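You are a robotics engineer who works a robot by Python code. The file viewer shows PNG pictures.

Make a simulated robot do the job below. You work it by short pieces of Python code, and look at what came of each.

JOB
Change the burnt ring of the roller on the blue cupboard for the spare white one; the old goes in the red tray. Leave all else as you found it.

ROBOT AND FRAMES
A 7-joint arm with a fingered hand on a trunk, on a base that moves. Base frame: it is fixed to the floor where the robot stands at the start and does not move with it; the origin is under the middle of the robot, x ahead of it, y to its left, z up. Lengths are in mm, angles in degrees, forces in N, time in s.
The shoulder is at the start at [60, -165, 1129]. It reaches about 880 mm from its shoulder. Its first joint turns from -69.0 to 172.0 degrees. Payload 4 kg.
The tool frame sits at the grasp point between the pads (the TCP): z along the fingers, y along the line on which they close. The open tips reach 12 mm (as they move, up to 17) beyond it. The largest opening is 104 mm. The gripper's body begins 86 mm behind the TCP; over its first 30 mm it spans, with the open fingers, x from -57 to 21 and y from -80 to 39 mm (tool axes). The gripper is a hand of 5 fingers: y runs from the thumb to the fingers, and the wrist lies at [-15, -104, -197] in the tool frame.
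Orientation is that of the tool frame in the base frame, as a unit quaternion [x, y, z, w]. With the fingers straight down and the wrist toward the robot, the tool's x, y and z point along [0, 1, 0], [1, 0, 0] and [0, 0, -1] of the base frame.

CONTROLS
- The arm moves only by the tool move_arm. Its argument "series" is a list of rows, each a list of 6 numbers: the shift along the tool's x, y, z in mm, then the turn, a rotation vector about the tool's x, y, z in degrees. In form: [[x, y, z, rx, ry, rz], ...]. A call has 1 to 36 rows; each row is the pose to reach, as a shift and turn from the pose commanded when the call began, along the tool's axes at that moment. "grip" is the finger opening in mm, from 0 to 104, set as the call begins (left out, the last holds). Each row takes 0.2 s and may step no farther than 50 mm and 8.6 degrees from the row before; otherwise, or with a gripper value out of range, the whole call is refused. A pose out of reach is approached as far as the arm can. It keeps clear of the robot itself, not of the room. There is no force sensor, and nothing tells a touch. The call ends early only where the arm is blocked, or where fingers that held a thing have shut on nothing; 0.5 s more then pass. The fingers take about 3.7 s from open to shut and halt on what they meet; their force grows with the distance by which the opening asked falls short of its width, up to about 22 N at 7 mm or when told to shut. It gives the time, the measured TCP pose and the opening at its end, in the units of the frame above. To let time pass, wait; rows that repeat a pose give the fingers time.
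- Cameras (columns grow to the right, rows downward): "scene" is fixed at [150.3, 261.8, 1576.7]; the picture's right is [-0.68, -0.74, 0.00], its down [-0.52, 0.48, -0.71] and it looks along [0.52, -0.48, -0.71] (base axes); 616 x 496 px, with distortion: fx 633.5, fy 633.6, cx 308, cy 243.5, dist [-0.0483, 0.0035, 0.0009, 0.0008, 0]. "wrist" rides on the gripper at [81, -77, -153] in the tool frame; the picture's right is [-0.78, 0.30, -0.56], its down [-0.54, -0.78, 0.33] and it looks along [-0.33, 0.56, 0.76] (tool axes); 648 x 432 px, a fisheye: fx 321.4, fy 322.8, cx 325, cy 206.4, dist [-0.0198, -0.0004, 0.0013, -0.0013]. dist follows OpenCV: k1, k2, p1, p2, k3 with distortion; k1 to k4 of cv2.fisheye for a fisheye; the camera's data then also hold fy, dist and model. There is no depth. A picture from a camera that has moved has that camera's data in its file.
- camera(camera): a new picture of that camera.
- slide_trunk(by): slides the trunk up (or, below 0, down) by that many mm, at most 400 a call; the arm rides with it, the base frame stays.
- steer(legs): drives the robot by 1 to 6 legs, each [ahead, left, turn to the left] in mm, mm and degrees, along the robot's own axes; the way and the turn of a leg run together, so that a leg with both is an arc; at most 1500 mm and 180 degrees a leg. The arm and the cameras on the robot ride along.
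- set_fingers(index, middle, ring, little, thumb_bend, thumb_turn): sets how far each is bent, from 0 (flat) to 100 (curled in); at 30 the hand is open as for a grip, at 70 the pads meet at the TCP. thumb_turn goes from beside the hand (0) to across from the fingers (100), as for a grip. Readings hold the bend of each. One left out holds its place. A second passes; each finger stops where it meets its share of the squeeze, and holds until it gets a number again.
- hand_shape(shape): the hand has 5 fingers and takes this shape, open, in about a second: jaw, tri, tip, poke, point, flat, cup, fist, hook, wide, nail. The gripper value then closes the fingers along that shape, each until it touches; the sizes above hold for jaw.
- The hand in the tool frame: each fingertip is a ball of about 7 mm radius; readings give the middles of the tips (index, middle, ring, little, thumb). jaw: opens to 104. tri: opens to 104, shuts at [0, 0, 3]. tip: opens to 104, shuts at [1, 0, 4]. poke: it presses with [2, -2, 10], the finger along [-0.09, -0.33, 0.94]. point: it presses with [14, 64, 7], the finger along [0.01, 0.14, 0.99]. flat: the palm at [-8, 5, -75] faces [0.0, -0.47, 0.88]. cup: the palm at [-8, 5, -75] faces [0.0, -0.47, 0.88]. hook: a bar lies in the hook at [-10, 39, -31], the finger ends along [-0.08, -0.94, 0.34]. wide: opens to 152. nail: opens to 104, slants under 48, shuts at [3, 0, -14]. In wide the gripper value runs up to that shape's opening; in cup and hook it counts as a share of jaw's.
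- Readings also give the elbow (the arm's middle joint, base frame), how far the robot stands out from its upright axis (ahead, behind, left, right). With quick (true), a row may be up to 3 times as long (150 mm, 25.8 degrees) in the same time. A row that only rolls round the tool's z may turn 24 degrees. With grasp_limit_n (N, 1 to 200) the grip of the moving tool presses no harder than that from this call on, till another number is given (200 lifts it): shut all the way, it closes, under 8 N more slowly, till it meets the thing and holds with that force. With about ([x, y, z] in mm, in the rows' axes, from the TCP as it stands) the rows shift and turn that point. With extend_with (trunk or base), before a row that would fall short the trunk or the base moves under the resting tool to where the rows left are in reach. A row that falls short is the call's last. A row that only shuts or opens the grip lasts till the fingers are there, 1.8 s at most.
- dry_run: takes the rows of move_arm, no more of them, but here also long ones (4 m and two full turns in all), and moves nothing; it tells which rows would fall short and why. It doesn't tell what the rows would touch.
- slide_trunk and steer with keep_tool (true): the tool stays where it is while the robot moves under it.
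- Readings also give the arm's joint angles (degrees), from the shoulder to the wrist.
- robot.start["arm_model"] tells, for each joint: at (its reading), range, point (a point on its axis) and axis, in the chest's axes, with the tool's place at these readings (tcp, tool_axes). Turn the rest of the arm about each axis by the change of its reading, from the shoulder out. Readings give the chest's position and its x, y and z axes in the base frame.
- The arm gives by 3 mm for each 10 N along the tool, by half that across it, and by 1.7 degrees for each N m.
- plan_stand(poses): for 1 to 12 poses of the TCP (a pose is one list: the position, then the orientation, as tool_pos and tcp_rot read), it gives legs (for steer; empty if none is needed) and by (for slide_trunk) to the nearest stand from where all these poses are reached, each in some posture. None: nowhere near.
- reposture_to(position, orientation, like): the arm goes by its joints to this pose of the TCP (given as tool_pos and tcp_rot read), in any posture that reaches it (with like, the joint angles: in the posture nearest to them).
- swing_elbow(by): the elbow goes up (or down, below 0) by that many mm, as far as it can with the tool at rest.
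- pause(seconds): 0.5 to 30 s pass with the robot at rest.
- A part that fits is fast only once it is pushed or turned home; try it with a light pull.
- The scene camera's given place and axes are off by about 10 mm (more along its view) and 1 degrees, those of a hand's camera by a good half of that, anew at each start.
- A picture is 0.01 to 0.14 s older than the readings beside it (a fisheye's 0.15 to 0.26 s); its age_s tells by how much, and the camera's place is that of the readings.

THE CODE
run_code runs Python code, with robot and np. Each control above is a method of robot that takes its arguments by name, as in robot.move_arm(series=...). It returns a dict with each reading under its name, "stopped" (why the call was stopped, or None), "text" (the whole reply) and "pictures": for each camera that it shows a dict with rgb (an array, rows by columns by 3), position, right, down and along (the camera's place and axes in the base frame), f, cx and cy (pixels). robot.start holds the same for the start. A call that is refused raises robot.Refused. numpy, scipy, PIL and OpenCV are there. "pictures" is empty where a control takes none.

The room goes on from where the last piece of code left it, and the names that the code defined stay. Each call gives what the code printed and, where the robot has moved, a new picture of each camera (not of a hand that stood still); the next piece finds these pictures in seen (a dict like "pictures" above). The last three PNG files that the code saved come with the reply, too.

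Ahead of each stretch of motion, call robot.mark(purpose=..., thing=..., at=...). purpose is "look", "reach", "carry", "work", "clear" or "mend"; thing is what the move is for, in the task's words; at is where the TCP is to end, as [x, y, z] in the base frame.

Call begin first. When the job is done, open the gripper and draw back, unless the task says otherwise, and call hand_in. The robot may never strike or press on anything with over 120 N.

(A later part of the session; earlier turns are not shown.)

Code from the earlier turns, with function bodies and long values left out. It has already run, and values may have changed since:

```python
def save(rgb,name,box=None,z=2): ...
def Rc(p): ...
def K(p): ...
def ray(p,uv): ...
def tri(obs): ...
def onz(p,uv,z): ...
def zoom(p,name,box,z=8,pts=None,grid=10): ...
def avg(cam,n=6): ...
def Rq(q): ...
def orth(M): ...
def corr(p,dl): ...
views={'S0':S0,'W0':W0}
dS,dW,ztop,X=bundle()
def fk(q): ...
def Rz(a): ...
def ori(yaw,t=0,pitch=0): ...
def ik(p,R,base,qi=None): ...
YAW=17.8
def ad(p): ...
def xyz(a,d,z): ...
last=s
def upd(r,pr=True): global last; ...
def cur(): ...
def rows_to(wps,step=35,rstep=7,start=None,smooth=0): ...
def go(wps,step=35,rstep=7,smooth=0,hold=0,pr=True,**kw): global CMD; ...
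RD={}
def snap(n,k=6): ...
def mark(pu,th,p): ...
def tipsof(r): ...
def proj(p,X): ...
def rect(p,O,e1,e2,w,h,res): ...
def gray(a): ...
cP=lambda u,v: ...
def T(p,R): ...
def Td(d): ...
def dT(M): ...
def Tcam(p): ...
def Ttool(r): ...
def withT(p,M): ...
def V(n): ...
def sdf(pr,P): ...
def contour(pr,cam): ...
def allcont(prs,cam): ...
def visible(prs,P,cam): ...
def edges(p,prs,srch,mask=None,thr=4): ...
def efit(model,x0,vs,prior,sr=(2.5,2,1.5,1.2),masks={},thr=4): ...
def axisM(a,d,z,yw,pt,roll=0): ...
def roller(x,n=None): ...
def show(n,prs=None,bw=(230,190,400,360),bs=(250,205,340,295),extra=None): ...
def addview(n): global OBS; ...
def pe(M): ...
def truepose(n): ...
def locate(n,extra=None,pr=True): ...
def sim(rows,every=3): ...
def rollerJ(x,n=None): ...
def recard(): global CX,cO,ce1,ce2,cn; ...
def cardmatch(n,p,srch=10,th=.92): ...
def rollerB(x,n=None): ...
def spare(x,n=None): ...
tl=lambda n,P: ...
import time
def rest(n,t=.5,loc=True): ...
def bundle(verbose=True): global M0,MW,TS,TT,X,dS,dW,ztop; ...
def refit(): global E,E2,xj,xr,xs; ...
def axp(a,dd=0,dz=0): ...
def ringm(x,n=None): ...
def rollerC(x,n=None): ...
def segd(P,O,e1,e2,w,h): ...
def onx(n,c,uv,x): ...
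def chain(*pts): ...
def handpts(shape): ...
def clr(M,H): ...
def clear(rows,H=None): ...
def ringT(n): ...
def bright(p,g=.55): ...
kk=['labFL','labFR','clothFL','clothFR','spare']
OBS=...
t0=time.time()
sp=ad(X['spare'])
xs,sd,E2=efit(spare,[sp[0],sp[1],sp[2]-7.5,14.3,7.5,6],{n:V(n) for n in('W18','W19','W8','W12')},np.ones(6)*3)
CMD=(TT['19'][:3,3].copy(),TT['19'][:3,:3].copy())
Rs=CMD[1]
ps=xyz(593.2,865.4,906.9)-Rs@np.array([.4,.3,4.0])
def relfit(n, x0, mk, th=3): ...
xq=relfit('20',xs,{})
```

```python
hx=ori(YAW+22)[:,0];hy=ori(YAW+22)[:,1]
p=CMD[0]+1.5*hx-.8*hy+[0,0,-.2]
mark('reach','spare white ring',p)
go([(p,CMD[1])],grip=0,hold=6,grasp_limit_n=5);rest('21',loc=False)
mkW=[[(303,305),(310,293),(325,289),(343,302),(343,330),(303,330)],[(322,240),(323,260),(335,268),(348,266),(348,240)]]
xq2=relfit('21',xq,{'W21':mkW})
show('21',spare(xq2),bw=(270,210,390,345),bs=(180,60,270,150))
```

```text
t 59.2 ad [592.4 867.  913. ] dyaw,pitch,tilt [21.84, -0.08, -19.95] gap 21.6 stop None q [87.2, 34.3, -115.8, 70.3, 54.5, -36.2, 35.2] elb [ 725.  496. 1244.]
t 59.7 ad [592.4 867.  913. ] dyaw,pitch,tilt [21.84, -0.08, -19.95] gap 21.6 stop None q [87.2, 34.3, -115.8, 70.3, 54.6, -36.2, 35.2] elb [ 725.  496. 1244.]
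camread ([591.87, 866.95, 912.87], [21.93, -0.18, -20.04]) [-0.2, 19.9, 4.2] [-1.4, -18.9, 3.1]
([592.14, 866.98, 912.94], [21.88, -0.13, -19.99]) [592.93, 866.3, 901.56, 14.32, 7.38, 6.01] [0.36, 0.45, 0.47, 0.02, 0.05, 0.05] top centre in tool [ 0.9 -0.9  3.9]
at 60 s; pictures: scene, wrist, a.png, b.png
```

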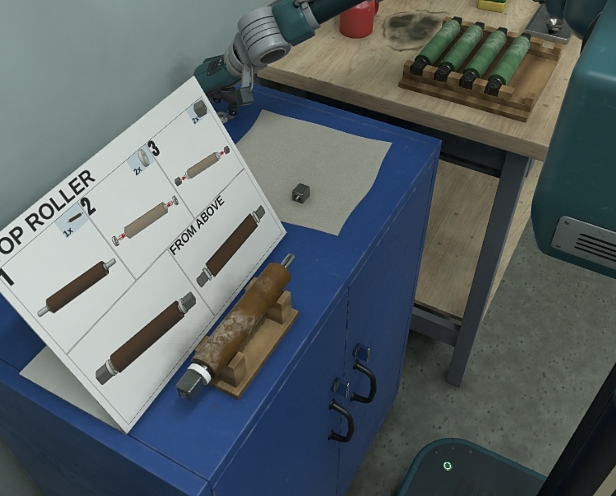

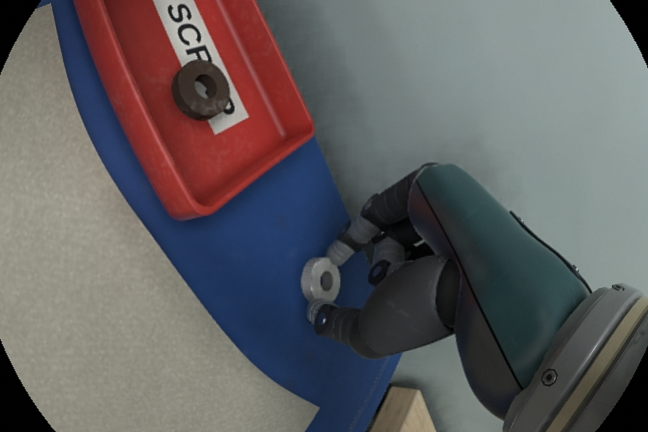

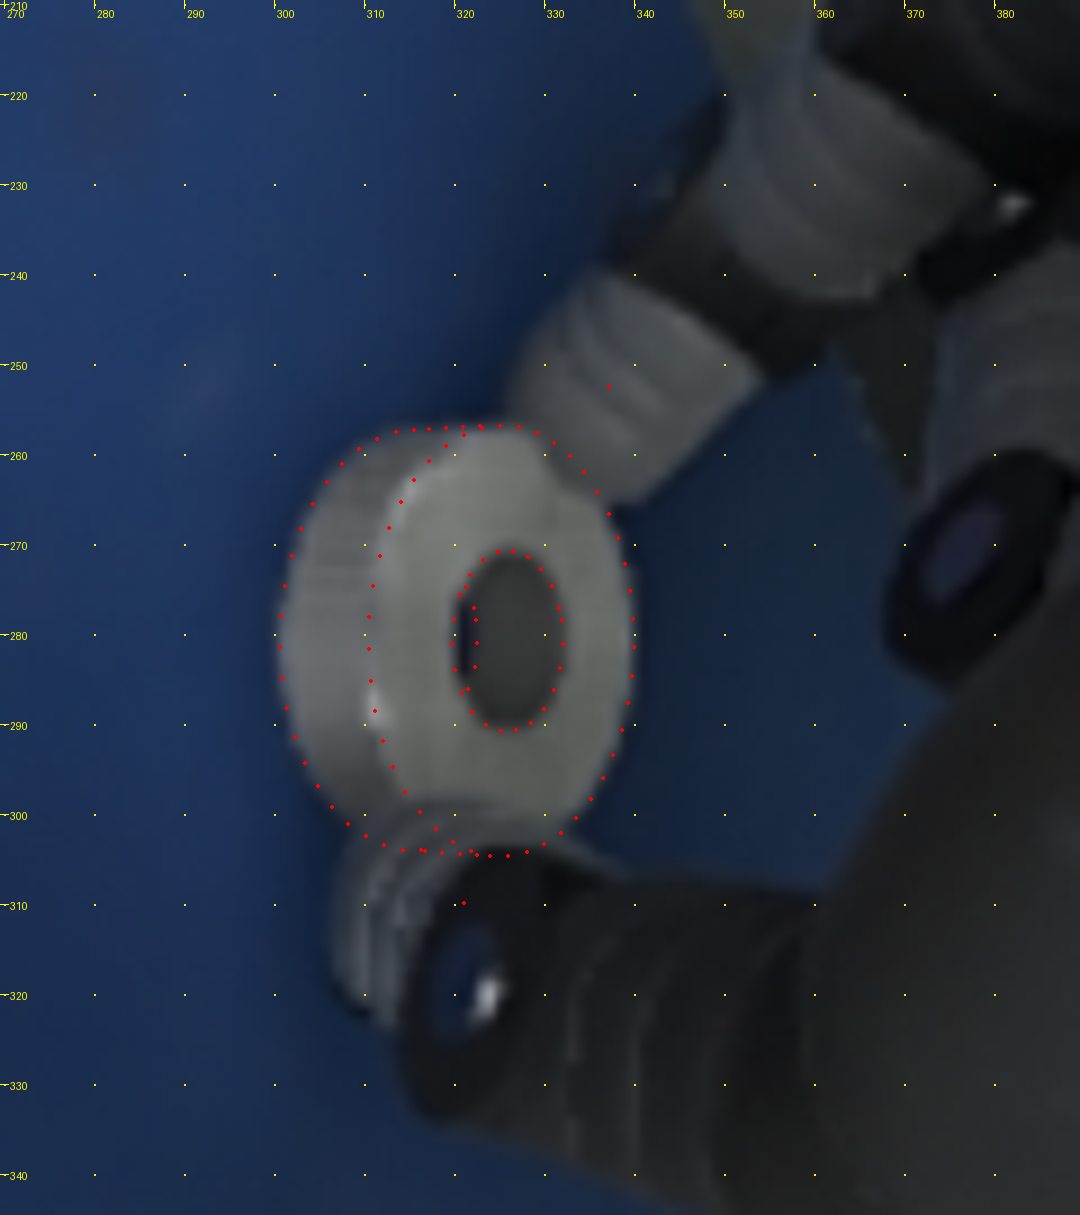

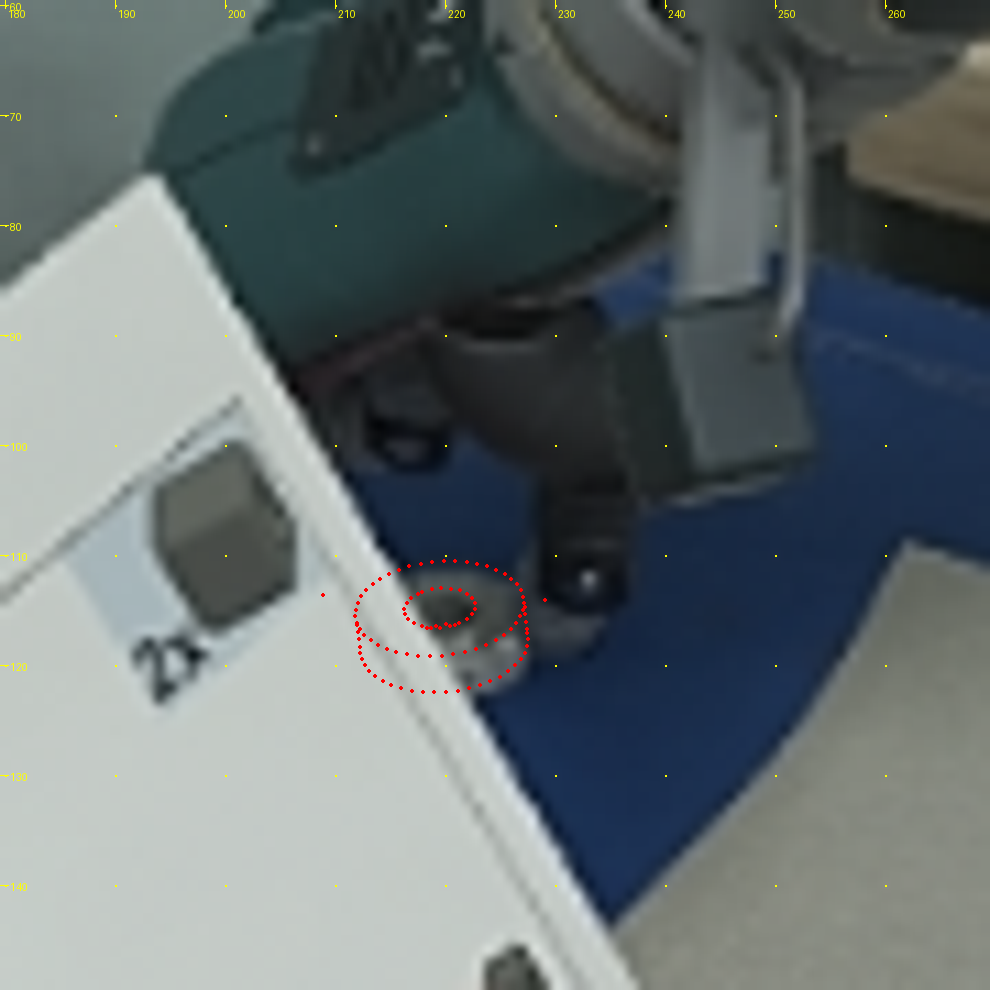

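```python
p=CMD[0]+[0,0,20]
mark('carry','spare white ring',p)
go([(CMD[0]+[0,0,9],CMD[1],5),(p,CMD[1],8)]);print(last['fingertips']);rest('22',loc=False)
def meanpose(n): TT[n]=T((Ttool(RD[n])[:3,3]+truepose(n)[:3,3])/2,orth(Ttool(RD[n])[:3,:3]+truepose(n)[:3,:3]))
meanpose('22')
zoom(bright(views['W22']),'a.png',(285,240,365,325),12)
zoom(bright(views['S22']),'b.png',(195,80,255,130),16)
```

```text
t 61.1 ad [593.4 865.9 929.9] dyaw,pitch,tilt [21.83, 0.02, -19.99] gap 6.2 stop stopped in row 5: the held thing left the tool; the commanded pose is now the measured one q [89.0, 35.3, -115.3, 72.2, 56.0, -37.9, 33.8] elb [ 731.  497. 1253.]
clock: 61.1
tool_pos: [1005.9, -300.3, 929.9]
tcp_rot: [0.419, 0.891, -0.074, 0.157]
finger_gap: 6.2
shape: tip
bend: [65.0, 94.0, 96.0, 97.0, 67.0, 100.0]
fingertips: [[1.9, 10.1, 5.4], [-7.7, -3.7, -47.7], [-24.6, -6.7, -55.8], [-36.5, -8.1, -61.9], [-0.5, -12.3, 3.5]]
joint angles: [89.0, 35.3, -115.3, 72.2, 56.0, -37.9, 33.8]
elbow: [696.7, -544.0, 1253.1]
joints allow a turn about the tool's z of: [110.0, -10.0]
trunk travel left (down, up): [-763.0, 147.0]
robot x, y, heading: [259.9, -322.1, 17.4]
stands out: [759.0, 240.0, 240.0, 428.0]
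chest position: [264.4, -321.1, 1268.8]
chest axes: [[0.953, 0.3028, -0.0033], [-0.3028, 0.953, 0.0026], [0.0039, -0.0015, 1.0]]
stopped in row 5: the held thing left the tool; the commanded pose is now the measured one
[[1.9, 10.1, 5.4], [-7.7, -3.7, -47.7], [-24.6, -6.7, -55.8], [-36.5, -8.1, -61.9], [-0.5, -12.3, 3.5]]
t 61.6 ad [593.  865.8 930.2] dyaw,pitch,tilt [21.83, 0.02, -19.99] gap 0.2 stop None q [89.0, 35.3, -115.2, 72.4, 55.9, -37.9, 34.0] elb [ 731.  497. 1253.]
camread ([592.19, 867.45, 931.04], [21.92, -0.12, -20.01]) [1.9, 3.9, 4.3] [0.5, -6.9, 3.5]
at 62 s; pictures: scene, wrist, a.png, b.png
```

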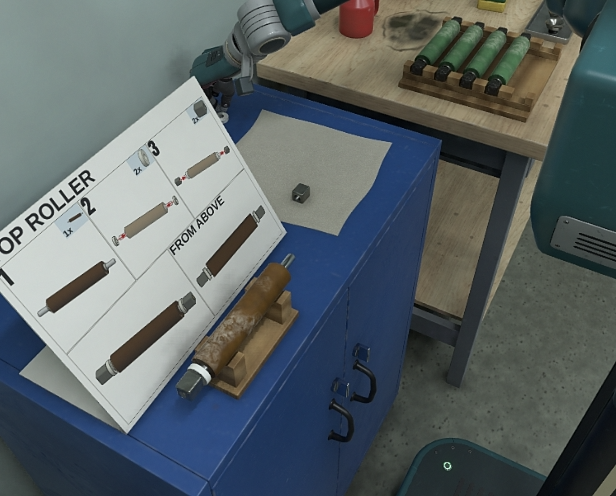

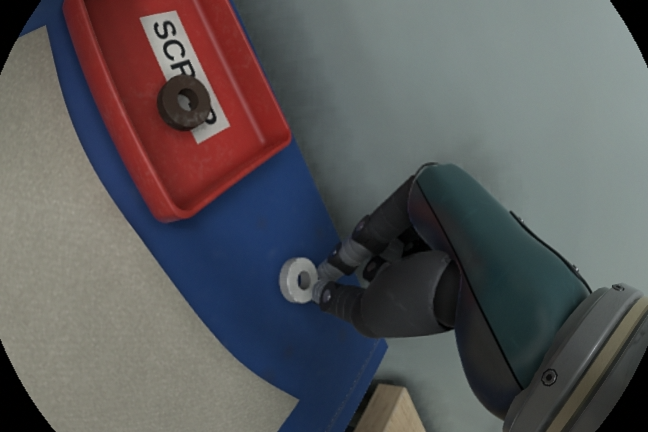

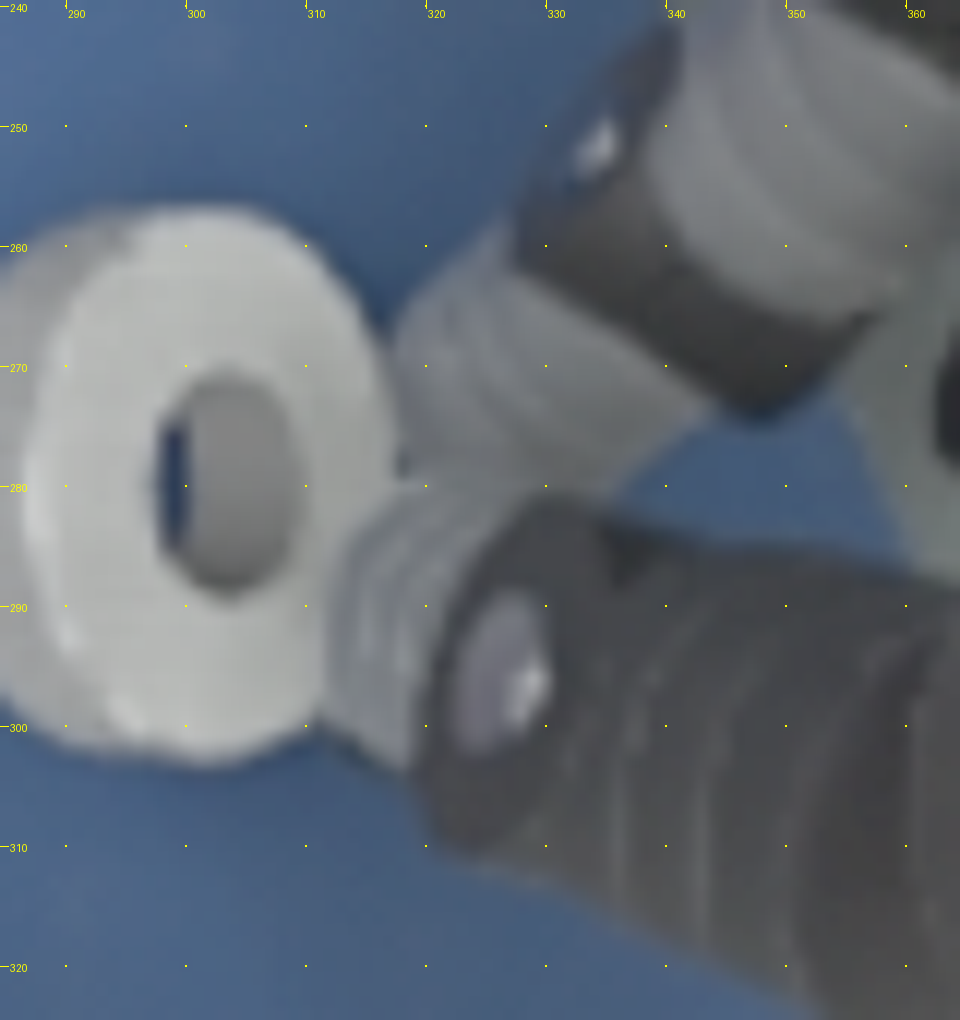

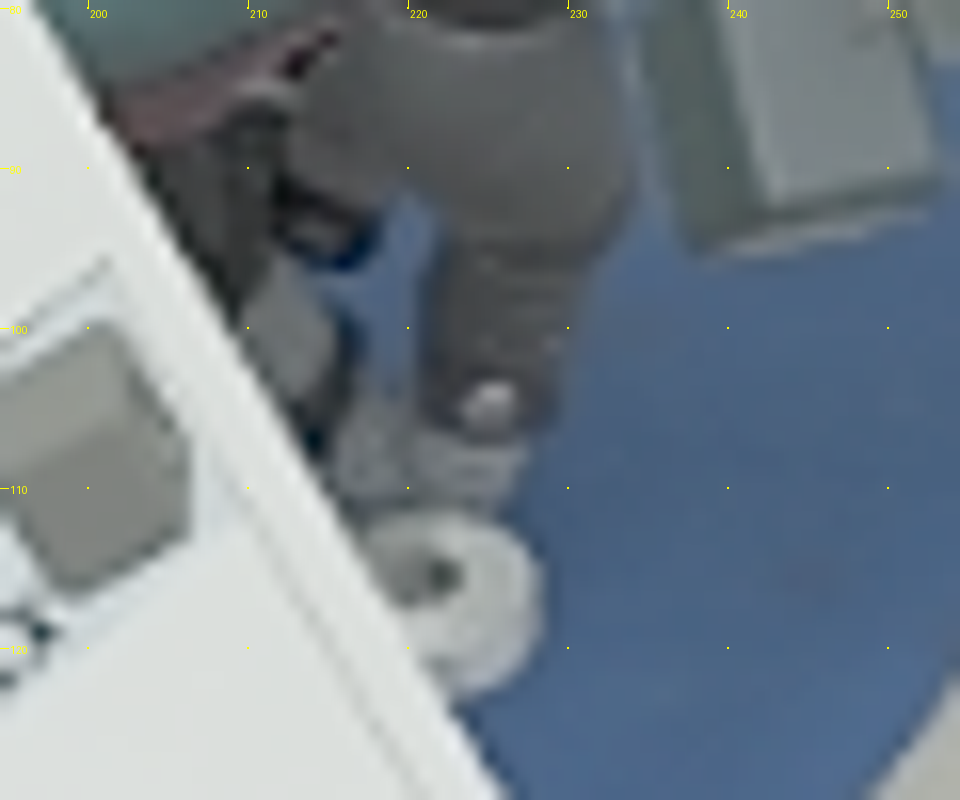

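```python
xq=relfit('22',xs,{'W22':[[(310,275),(316,262),(330,250),(345,310),(310,310)]]})
CMD=(TT['22'][:3,3].copy(),TT['22'][:3,:3].copy())
Rs=ori(YAW+22,-7)
p=xyz(597,851,934)
mark('mend','spare white ring',xyz(593,866,896))
go([(p,Rs)],grip=38)
upd(robot.hand_shape(shape='nail'));print(last['fingertips'],last['bend'])
```

```text
([592.57, 866.62, 930.62], [21.87, -0.05, -20.0]) [592.99, 866.01, 901.24, 14.33, 7.37, 5.93] [0.3, 0.37, 0.46, 0.02, 0.05, 0.05] top centre in tool [ 7.4 -0.7 20.7]
t 62.6 ad [596.2 851.7 934.1] dyaw,pitch,tilt [22.04, 0.08, -6.87] gap 35.1 stop None q [87.9, 40.2, -111.4, 71.1, 76.7, -33.0, 18.5] elb [ 757.  483. 1252.]
t 63.5 ad [596.1 852.  934.3] dyaw,pitch,tilt [22.05, 0.03, -6.98] gap 97.1 stop None q [87.9, 40.2, -111.4, 71.1, 76.6, -33.1, 18.6] elb [ 757.  483. 1252.]
[[0.7, 56.8, 2.6], [-7.7, -3.4, -46.5], [-24.6, -6.7, -55.8], [-36.5, -8.1, -61.9], [-0.2, -59.2, 2.2]] [31.0, 93.0, 95.0, 96.0, 33.0, 97.0]
at 64 s; pictures: scene, wrist
```

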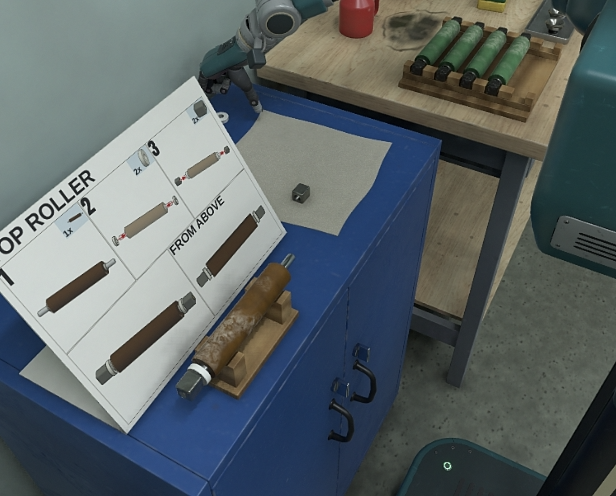

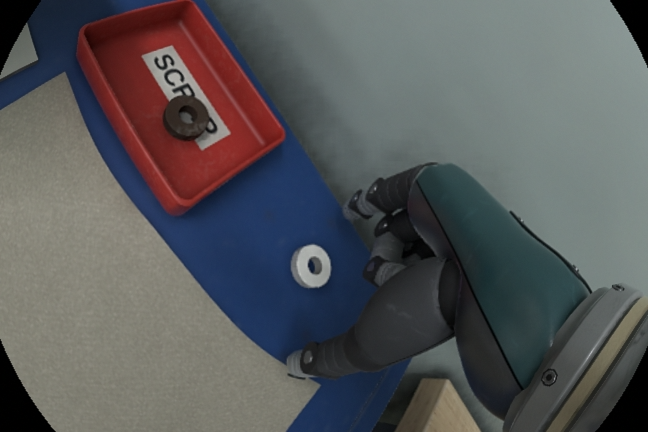

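```python
p=xyz(594,866,924)
mark('mend','spare white ring',xyz(593,866,900))
go([(p,Rs)],step=2.2,grip=38,grasp_limit_n=200);print(last['fingertips'],last['bend']);rest('23',loc=False)
xq=relfit('23',xs,{})
show('23',spare(xq),bw=(270,200,400,345),bs=(180,60,270,150))
```

```text
t 66.0 ad [595.  867.2 922.2] dyaw,pitch,tilt [22.05, 0.03, -6.98] gap 37.8 stop None q [85.8, 37.3, -110.2, 65.4, 79.7, -32.3, 14.4] elb [ 743.  493. 1242.]
[[2.6, 25.2, -13.4], [-7.7, -3.4, -46.5], [-25.0, -7.3, -55.2], [-35.8, -7.2, -61.8], [1.9, -25.5, -14.5]] [66.0, 93.0, 95.0, 96.0, 45.0, 100.0]
t 66.5 ad [595.  866.9 922.3] dyaw,pitch,tilt [22.05, 0.03, -6.98] gap 37.8 stop None q [85.9, 37.3, -110.2, 65.6, 79.5, -32.3, 14.6] elb [ 743.  493. 1242.]
camread ([592.95, 865.84, 923.34], [21.98, 0.01, -6.97]) [2.6, 25.2, -13.4] [1.9, -25.5, -14.5]
([593.97, 866.38, 922.82], [22.01, 0.02, -6.97]) [592.81, 865.6, 900.67, 14.33, 7.38, 5.97] [0.17, 0.25, 0.38, 0.02, 0.05, 0.06] top centre in tool [ 3.1 -0.3 14.5]
at 66 s; pictures: scene, wrist, a.png, b.png
```

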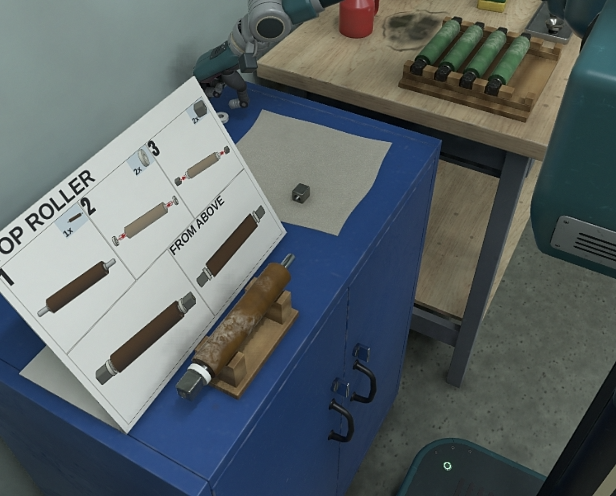

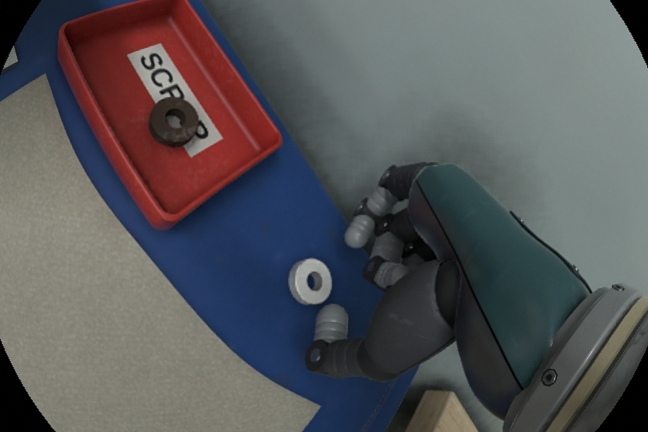

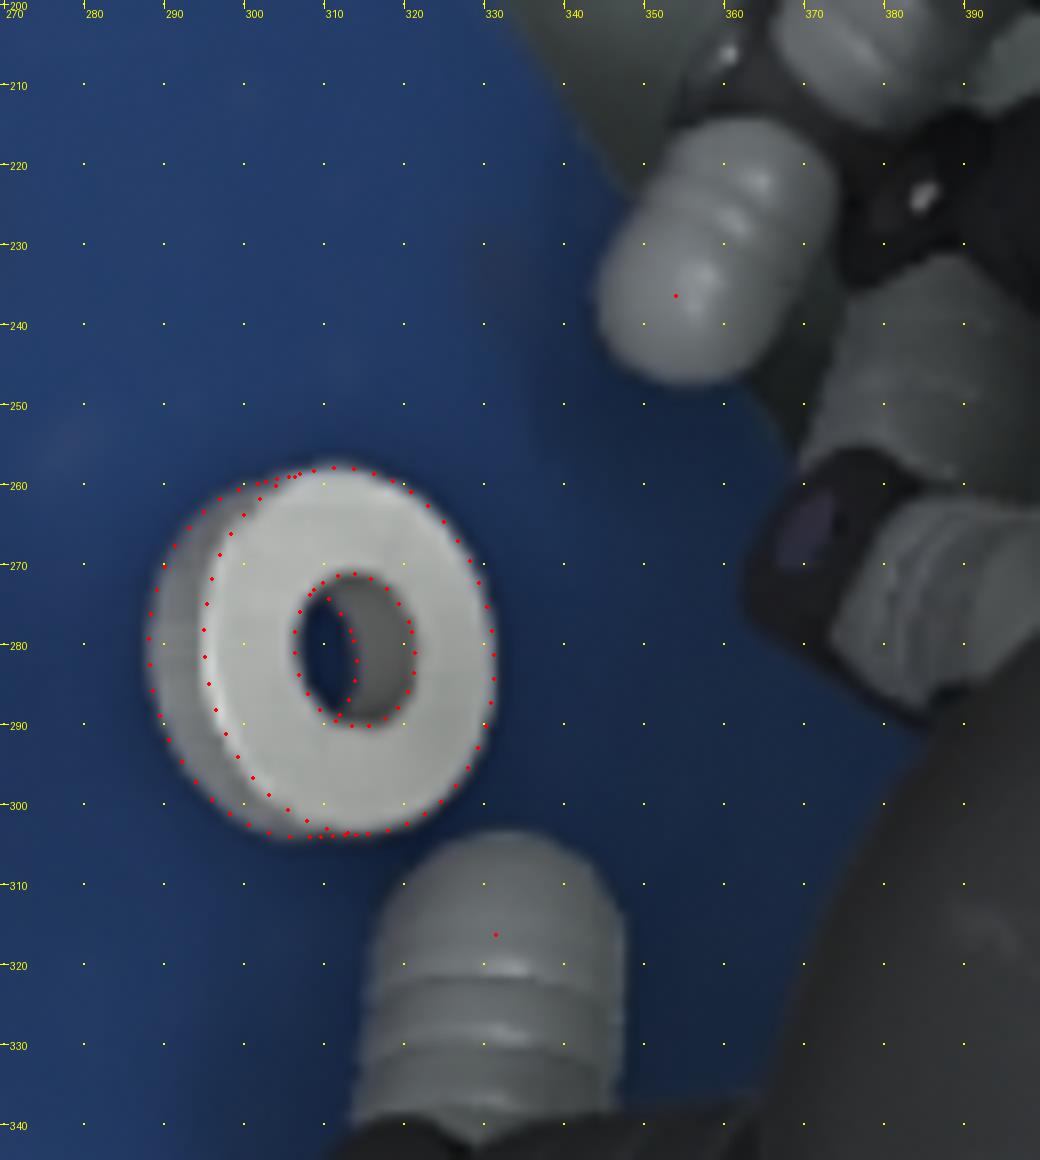

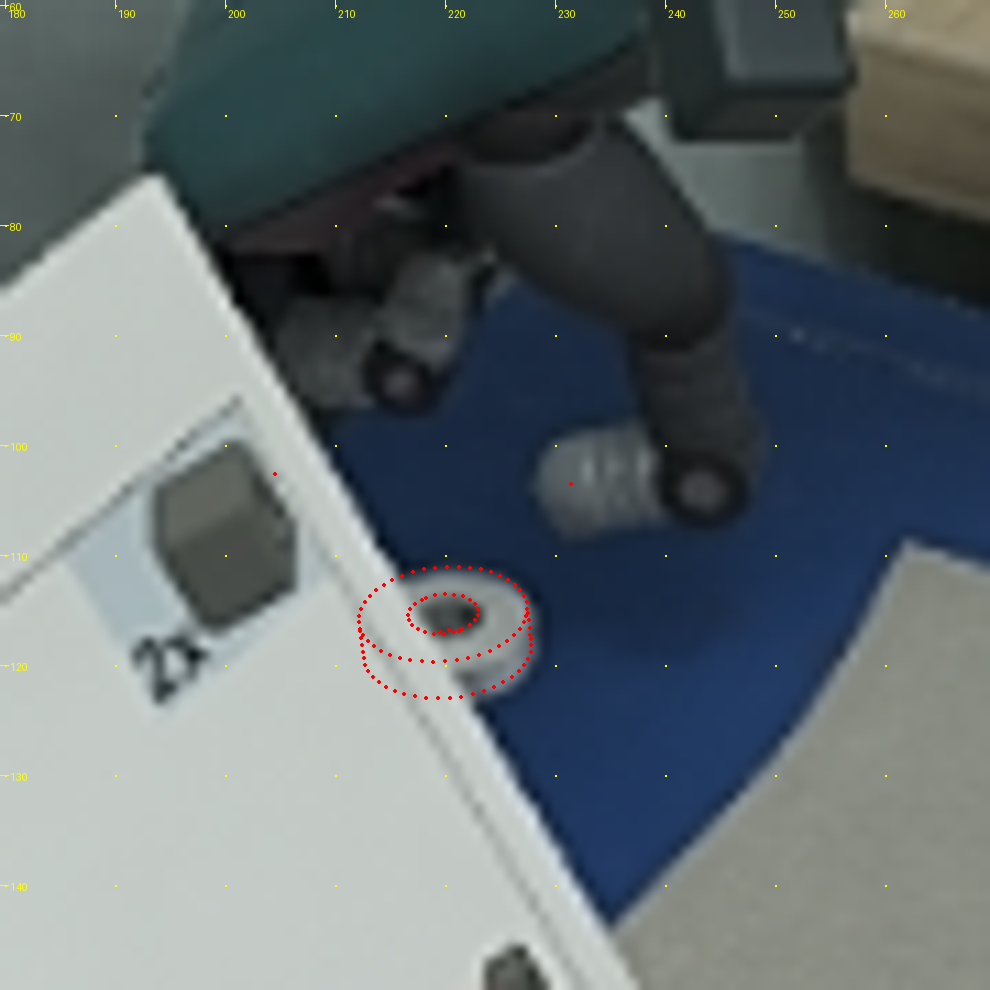

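```python
CMD=(TT['23'][:3,3].copy(),TT['23'][:3,:3].copy());Rs=CMD[1]
ps=xyz(xq[0]+.1,xq[1]+.2,0)-Rs@np.array([2.5,-.2,-10.5]);ps[2]=907.3-(Rs@[2.3,0,-14])[2];print(ad(ps))
mark('mend','spare white ring',ps)
go([(ps+[0,0,9],Rs,9),(ps,Rs,3.5)]);rest('24',loc=False)
xq4=relfit('24',xq,{'W24':[[(313,340),(316,310),(325,301),(340,301),(350,312),(350,340)]]})
show('24',spare(xq4),bw=(270,200,400,345),bs=(180,60,270,150))
```

```text
[596.3 867.4 893.7]
t 67.9 ad [594.8 867.  893.7] dyaw,pitch,tilt [22.05, 0.03, -6.98] gap 37.8 stop None q [83.4, 35.6, -111.7, 62.5, 80.2, -29.1, 14.0] elb [ 734.  494. 1227.]
t 68.4 ad [594.9 866.8 894.1] dyaw,pitch,tilt [22.05, -0.08, -6.93] gap 37.6 stop None q [83.5, 35.7, -111.7, 62.5, 80.2, -29.0, 14.0] elb [ 734.  494. 1227.]
camread ([595.03, 866.3, 894.15], [21.84, -0.05, -7.05]) [2.6, 25.2, -13.4] [1.0, -26.4, -15.1]
([594.95, 866.57, 894.13], [21.95, -0.06, -6.99]) [592.54, 864.88, 901.24, 14.34, 7.34, 5.98] [0.18, 0.28, 0.36, 0.02, 0.06, 0.04] top centre in tool [  1.1  -0.7 -14.8]
at 68 s; pictures: scene, wrist, a.png, b.png
```

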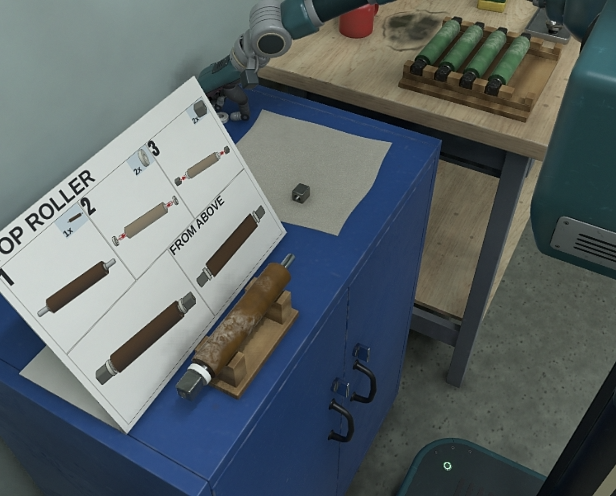

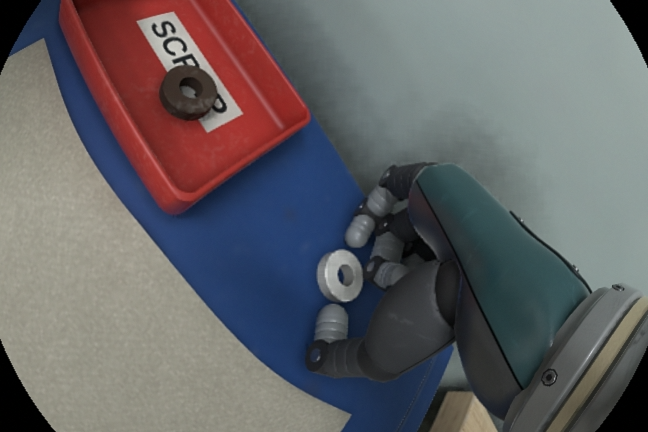

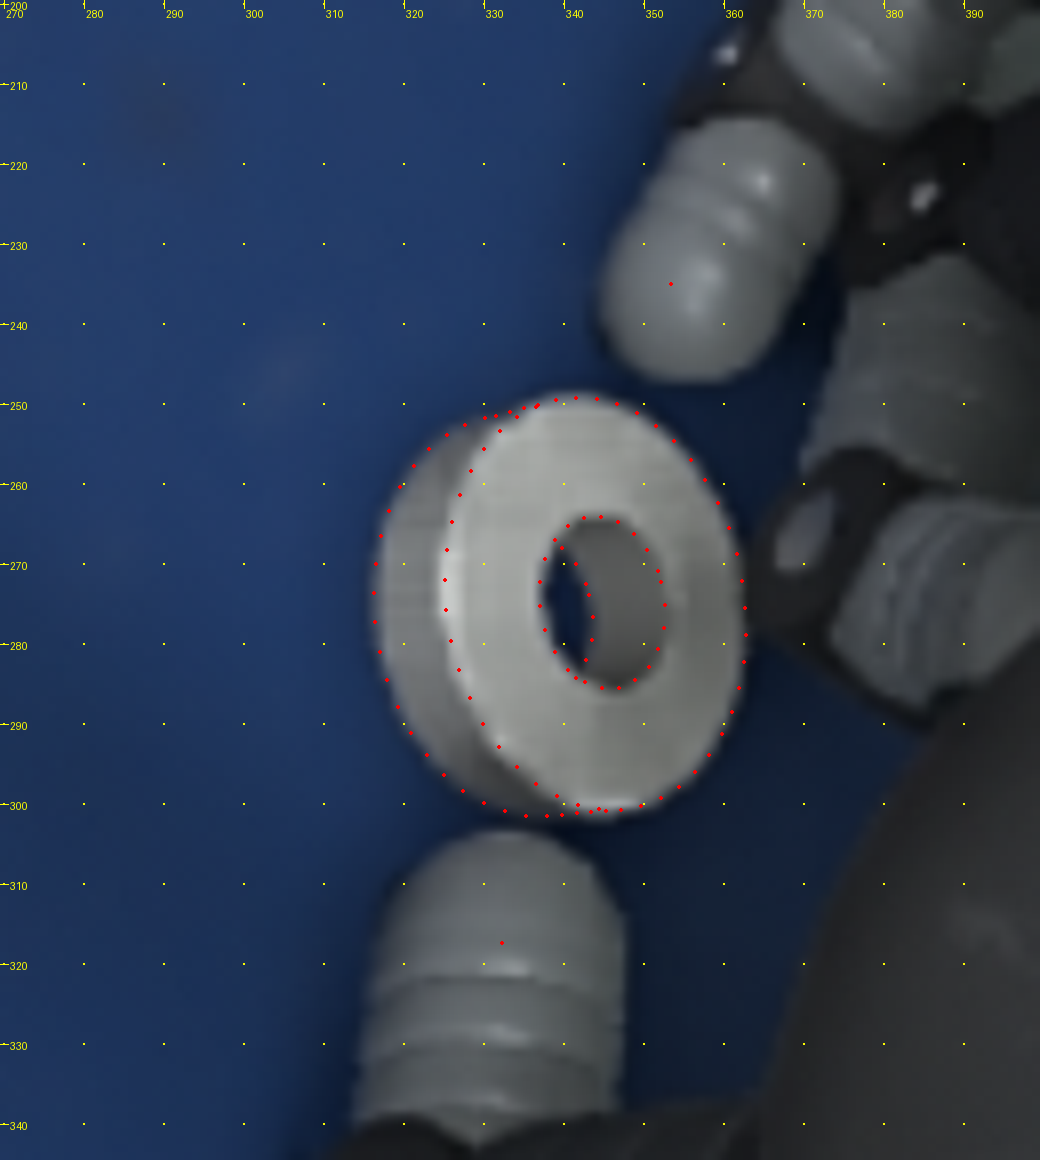

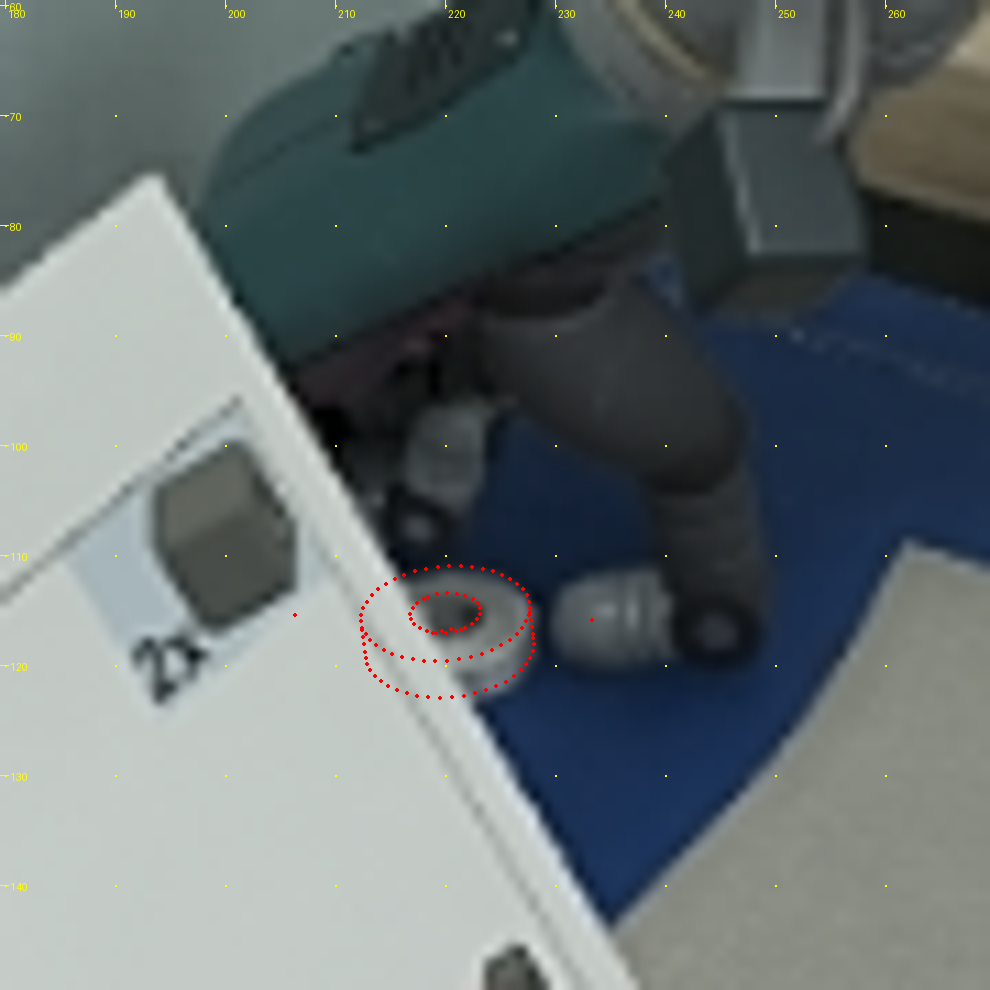

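```python
p=CMD[0]-.7*hx+[0,0,-.7]
mark('mend','spare white ring',p)
go([(p,CMD[1])],grip=0,hold=6,grasp_limit_n=5);print(last['fingertips']);snap('25');meanpose('25')
zoom(bright(views['W25'],.7),'a.png',(290,215,400,335),9)
zoom(bright(views['S25'],.7),'b.png',(195,85,255,135),16)
```

```text
t 70.6 ad [595.9 866.3 894.3] dyaw,pitch,tilt [22.05, 0.03, -6.98] gap 23.1 stop None q [83.4, 35.7, -111.6, 62.3, 80.5, -29.1, 13.6] elb [ 734.  494. 1227.]
[[2.2, 18.8, -14.2], [-8.4, -2.8, -57.5], [-24.9, -5.7, -63.7], [-37.0, -6.4, -69.1], [2.3, -19.7, -15.7]]
at 71 s; pictures: scene, wrist, a.png, b.png
```

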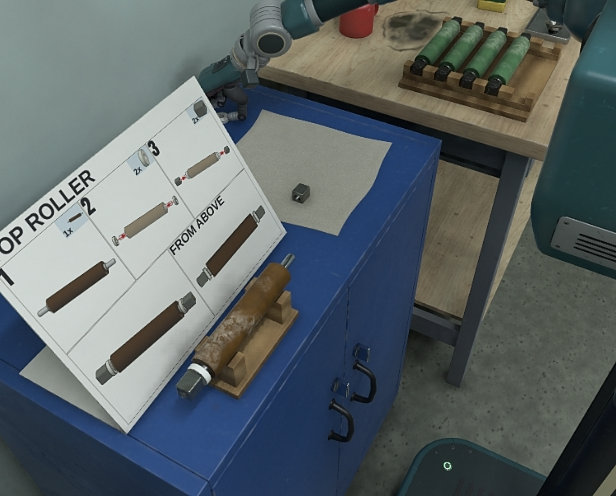

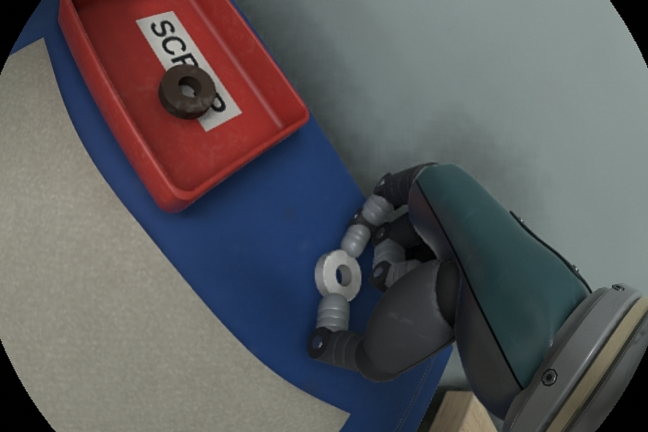

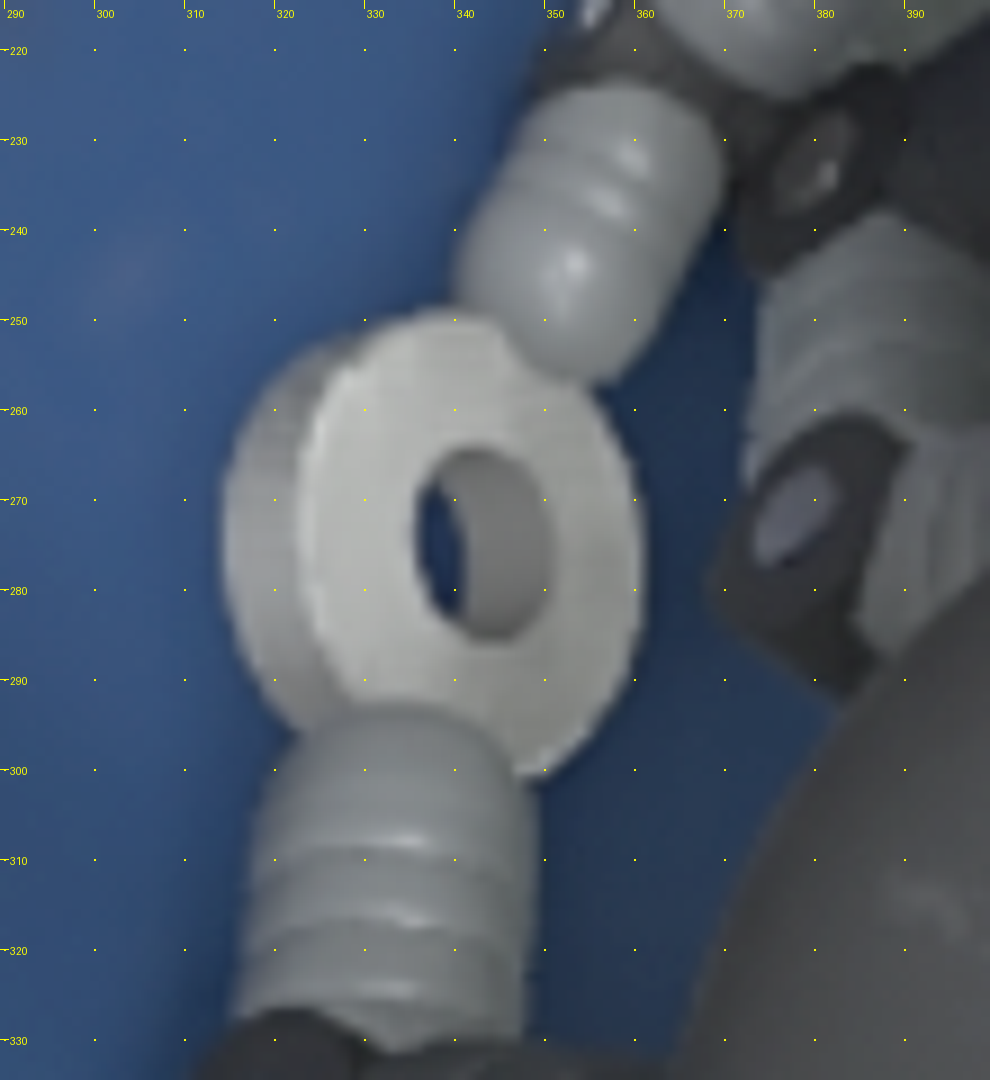

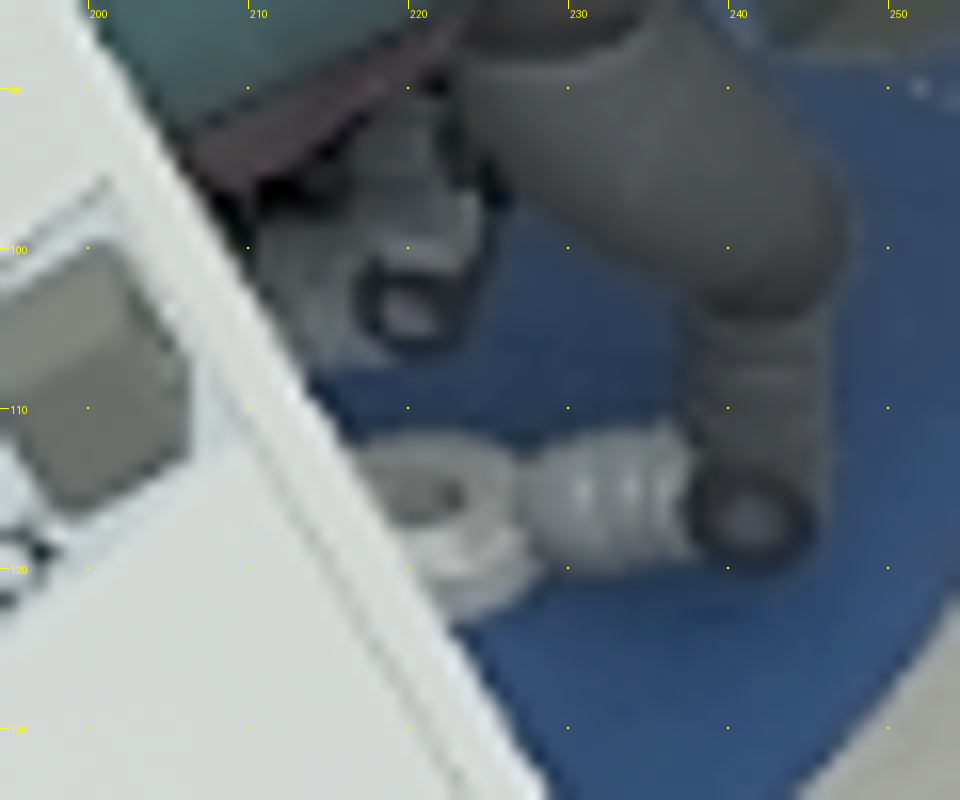

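```python
p=CMD[0]+[0,0,24]
mark('carry','spare white ring',p)
go([(p,CMD[1],8)]);print(last['fingertips']);rest('26',loc=False);meanpose('26')
zoom(bright(views['W26'],.7),'a.png',(290,215,400,335),9)
zoom(bright(views['S26'],.7),'b.png',(195,75,255,125),16)
```

```text
t 71.8 ad [595.5 865.3 917.4] dyaw,pitch,tilt [22.05, 0.03, -6.98] gap 23.0 stop None q [85.7, 37.2, -111.0, 65.3, 79.8, -31.5, 14.6] elb [ 741.  491. 1241.]
[[2.2, 18.8, -14.2], [-8.4, -2.8, -57.5], [-24.3, -5.2, -64.4], [-37.0, -6.4, -69.1], [2.5, -19.7, -14.6]]
t 72.3 ad [595.4 865.3 917.2] dyaw,pitch,tilt [22.05, 0.03, -6.98] gap 23.0 stop None q [85.7, 37.2, -111.0, 65.3, 79.8, -31.6, 14.6] elb [ 741.  491. 1241.]
camread ([596.49, 866.48, 917.19], [22.02, -0.03, -6.98]) [2.2, 18.8, -14.2] [2.5, -19.7, -14.6]
at 72 s; pictures: scene, wrist, a.png, b.png
```

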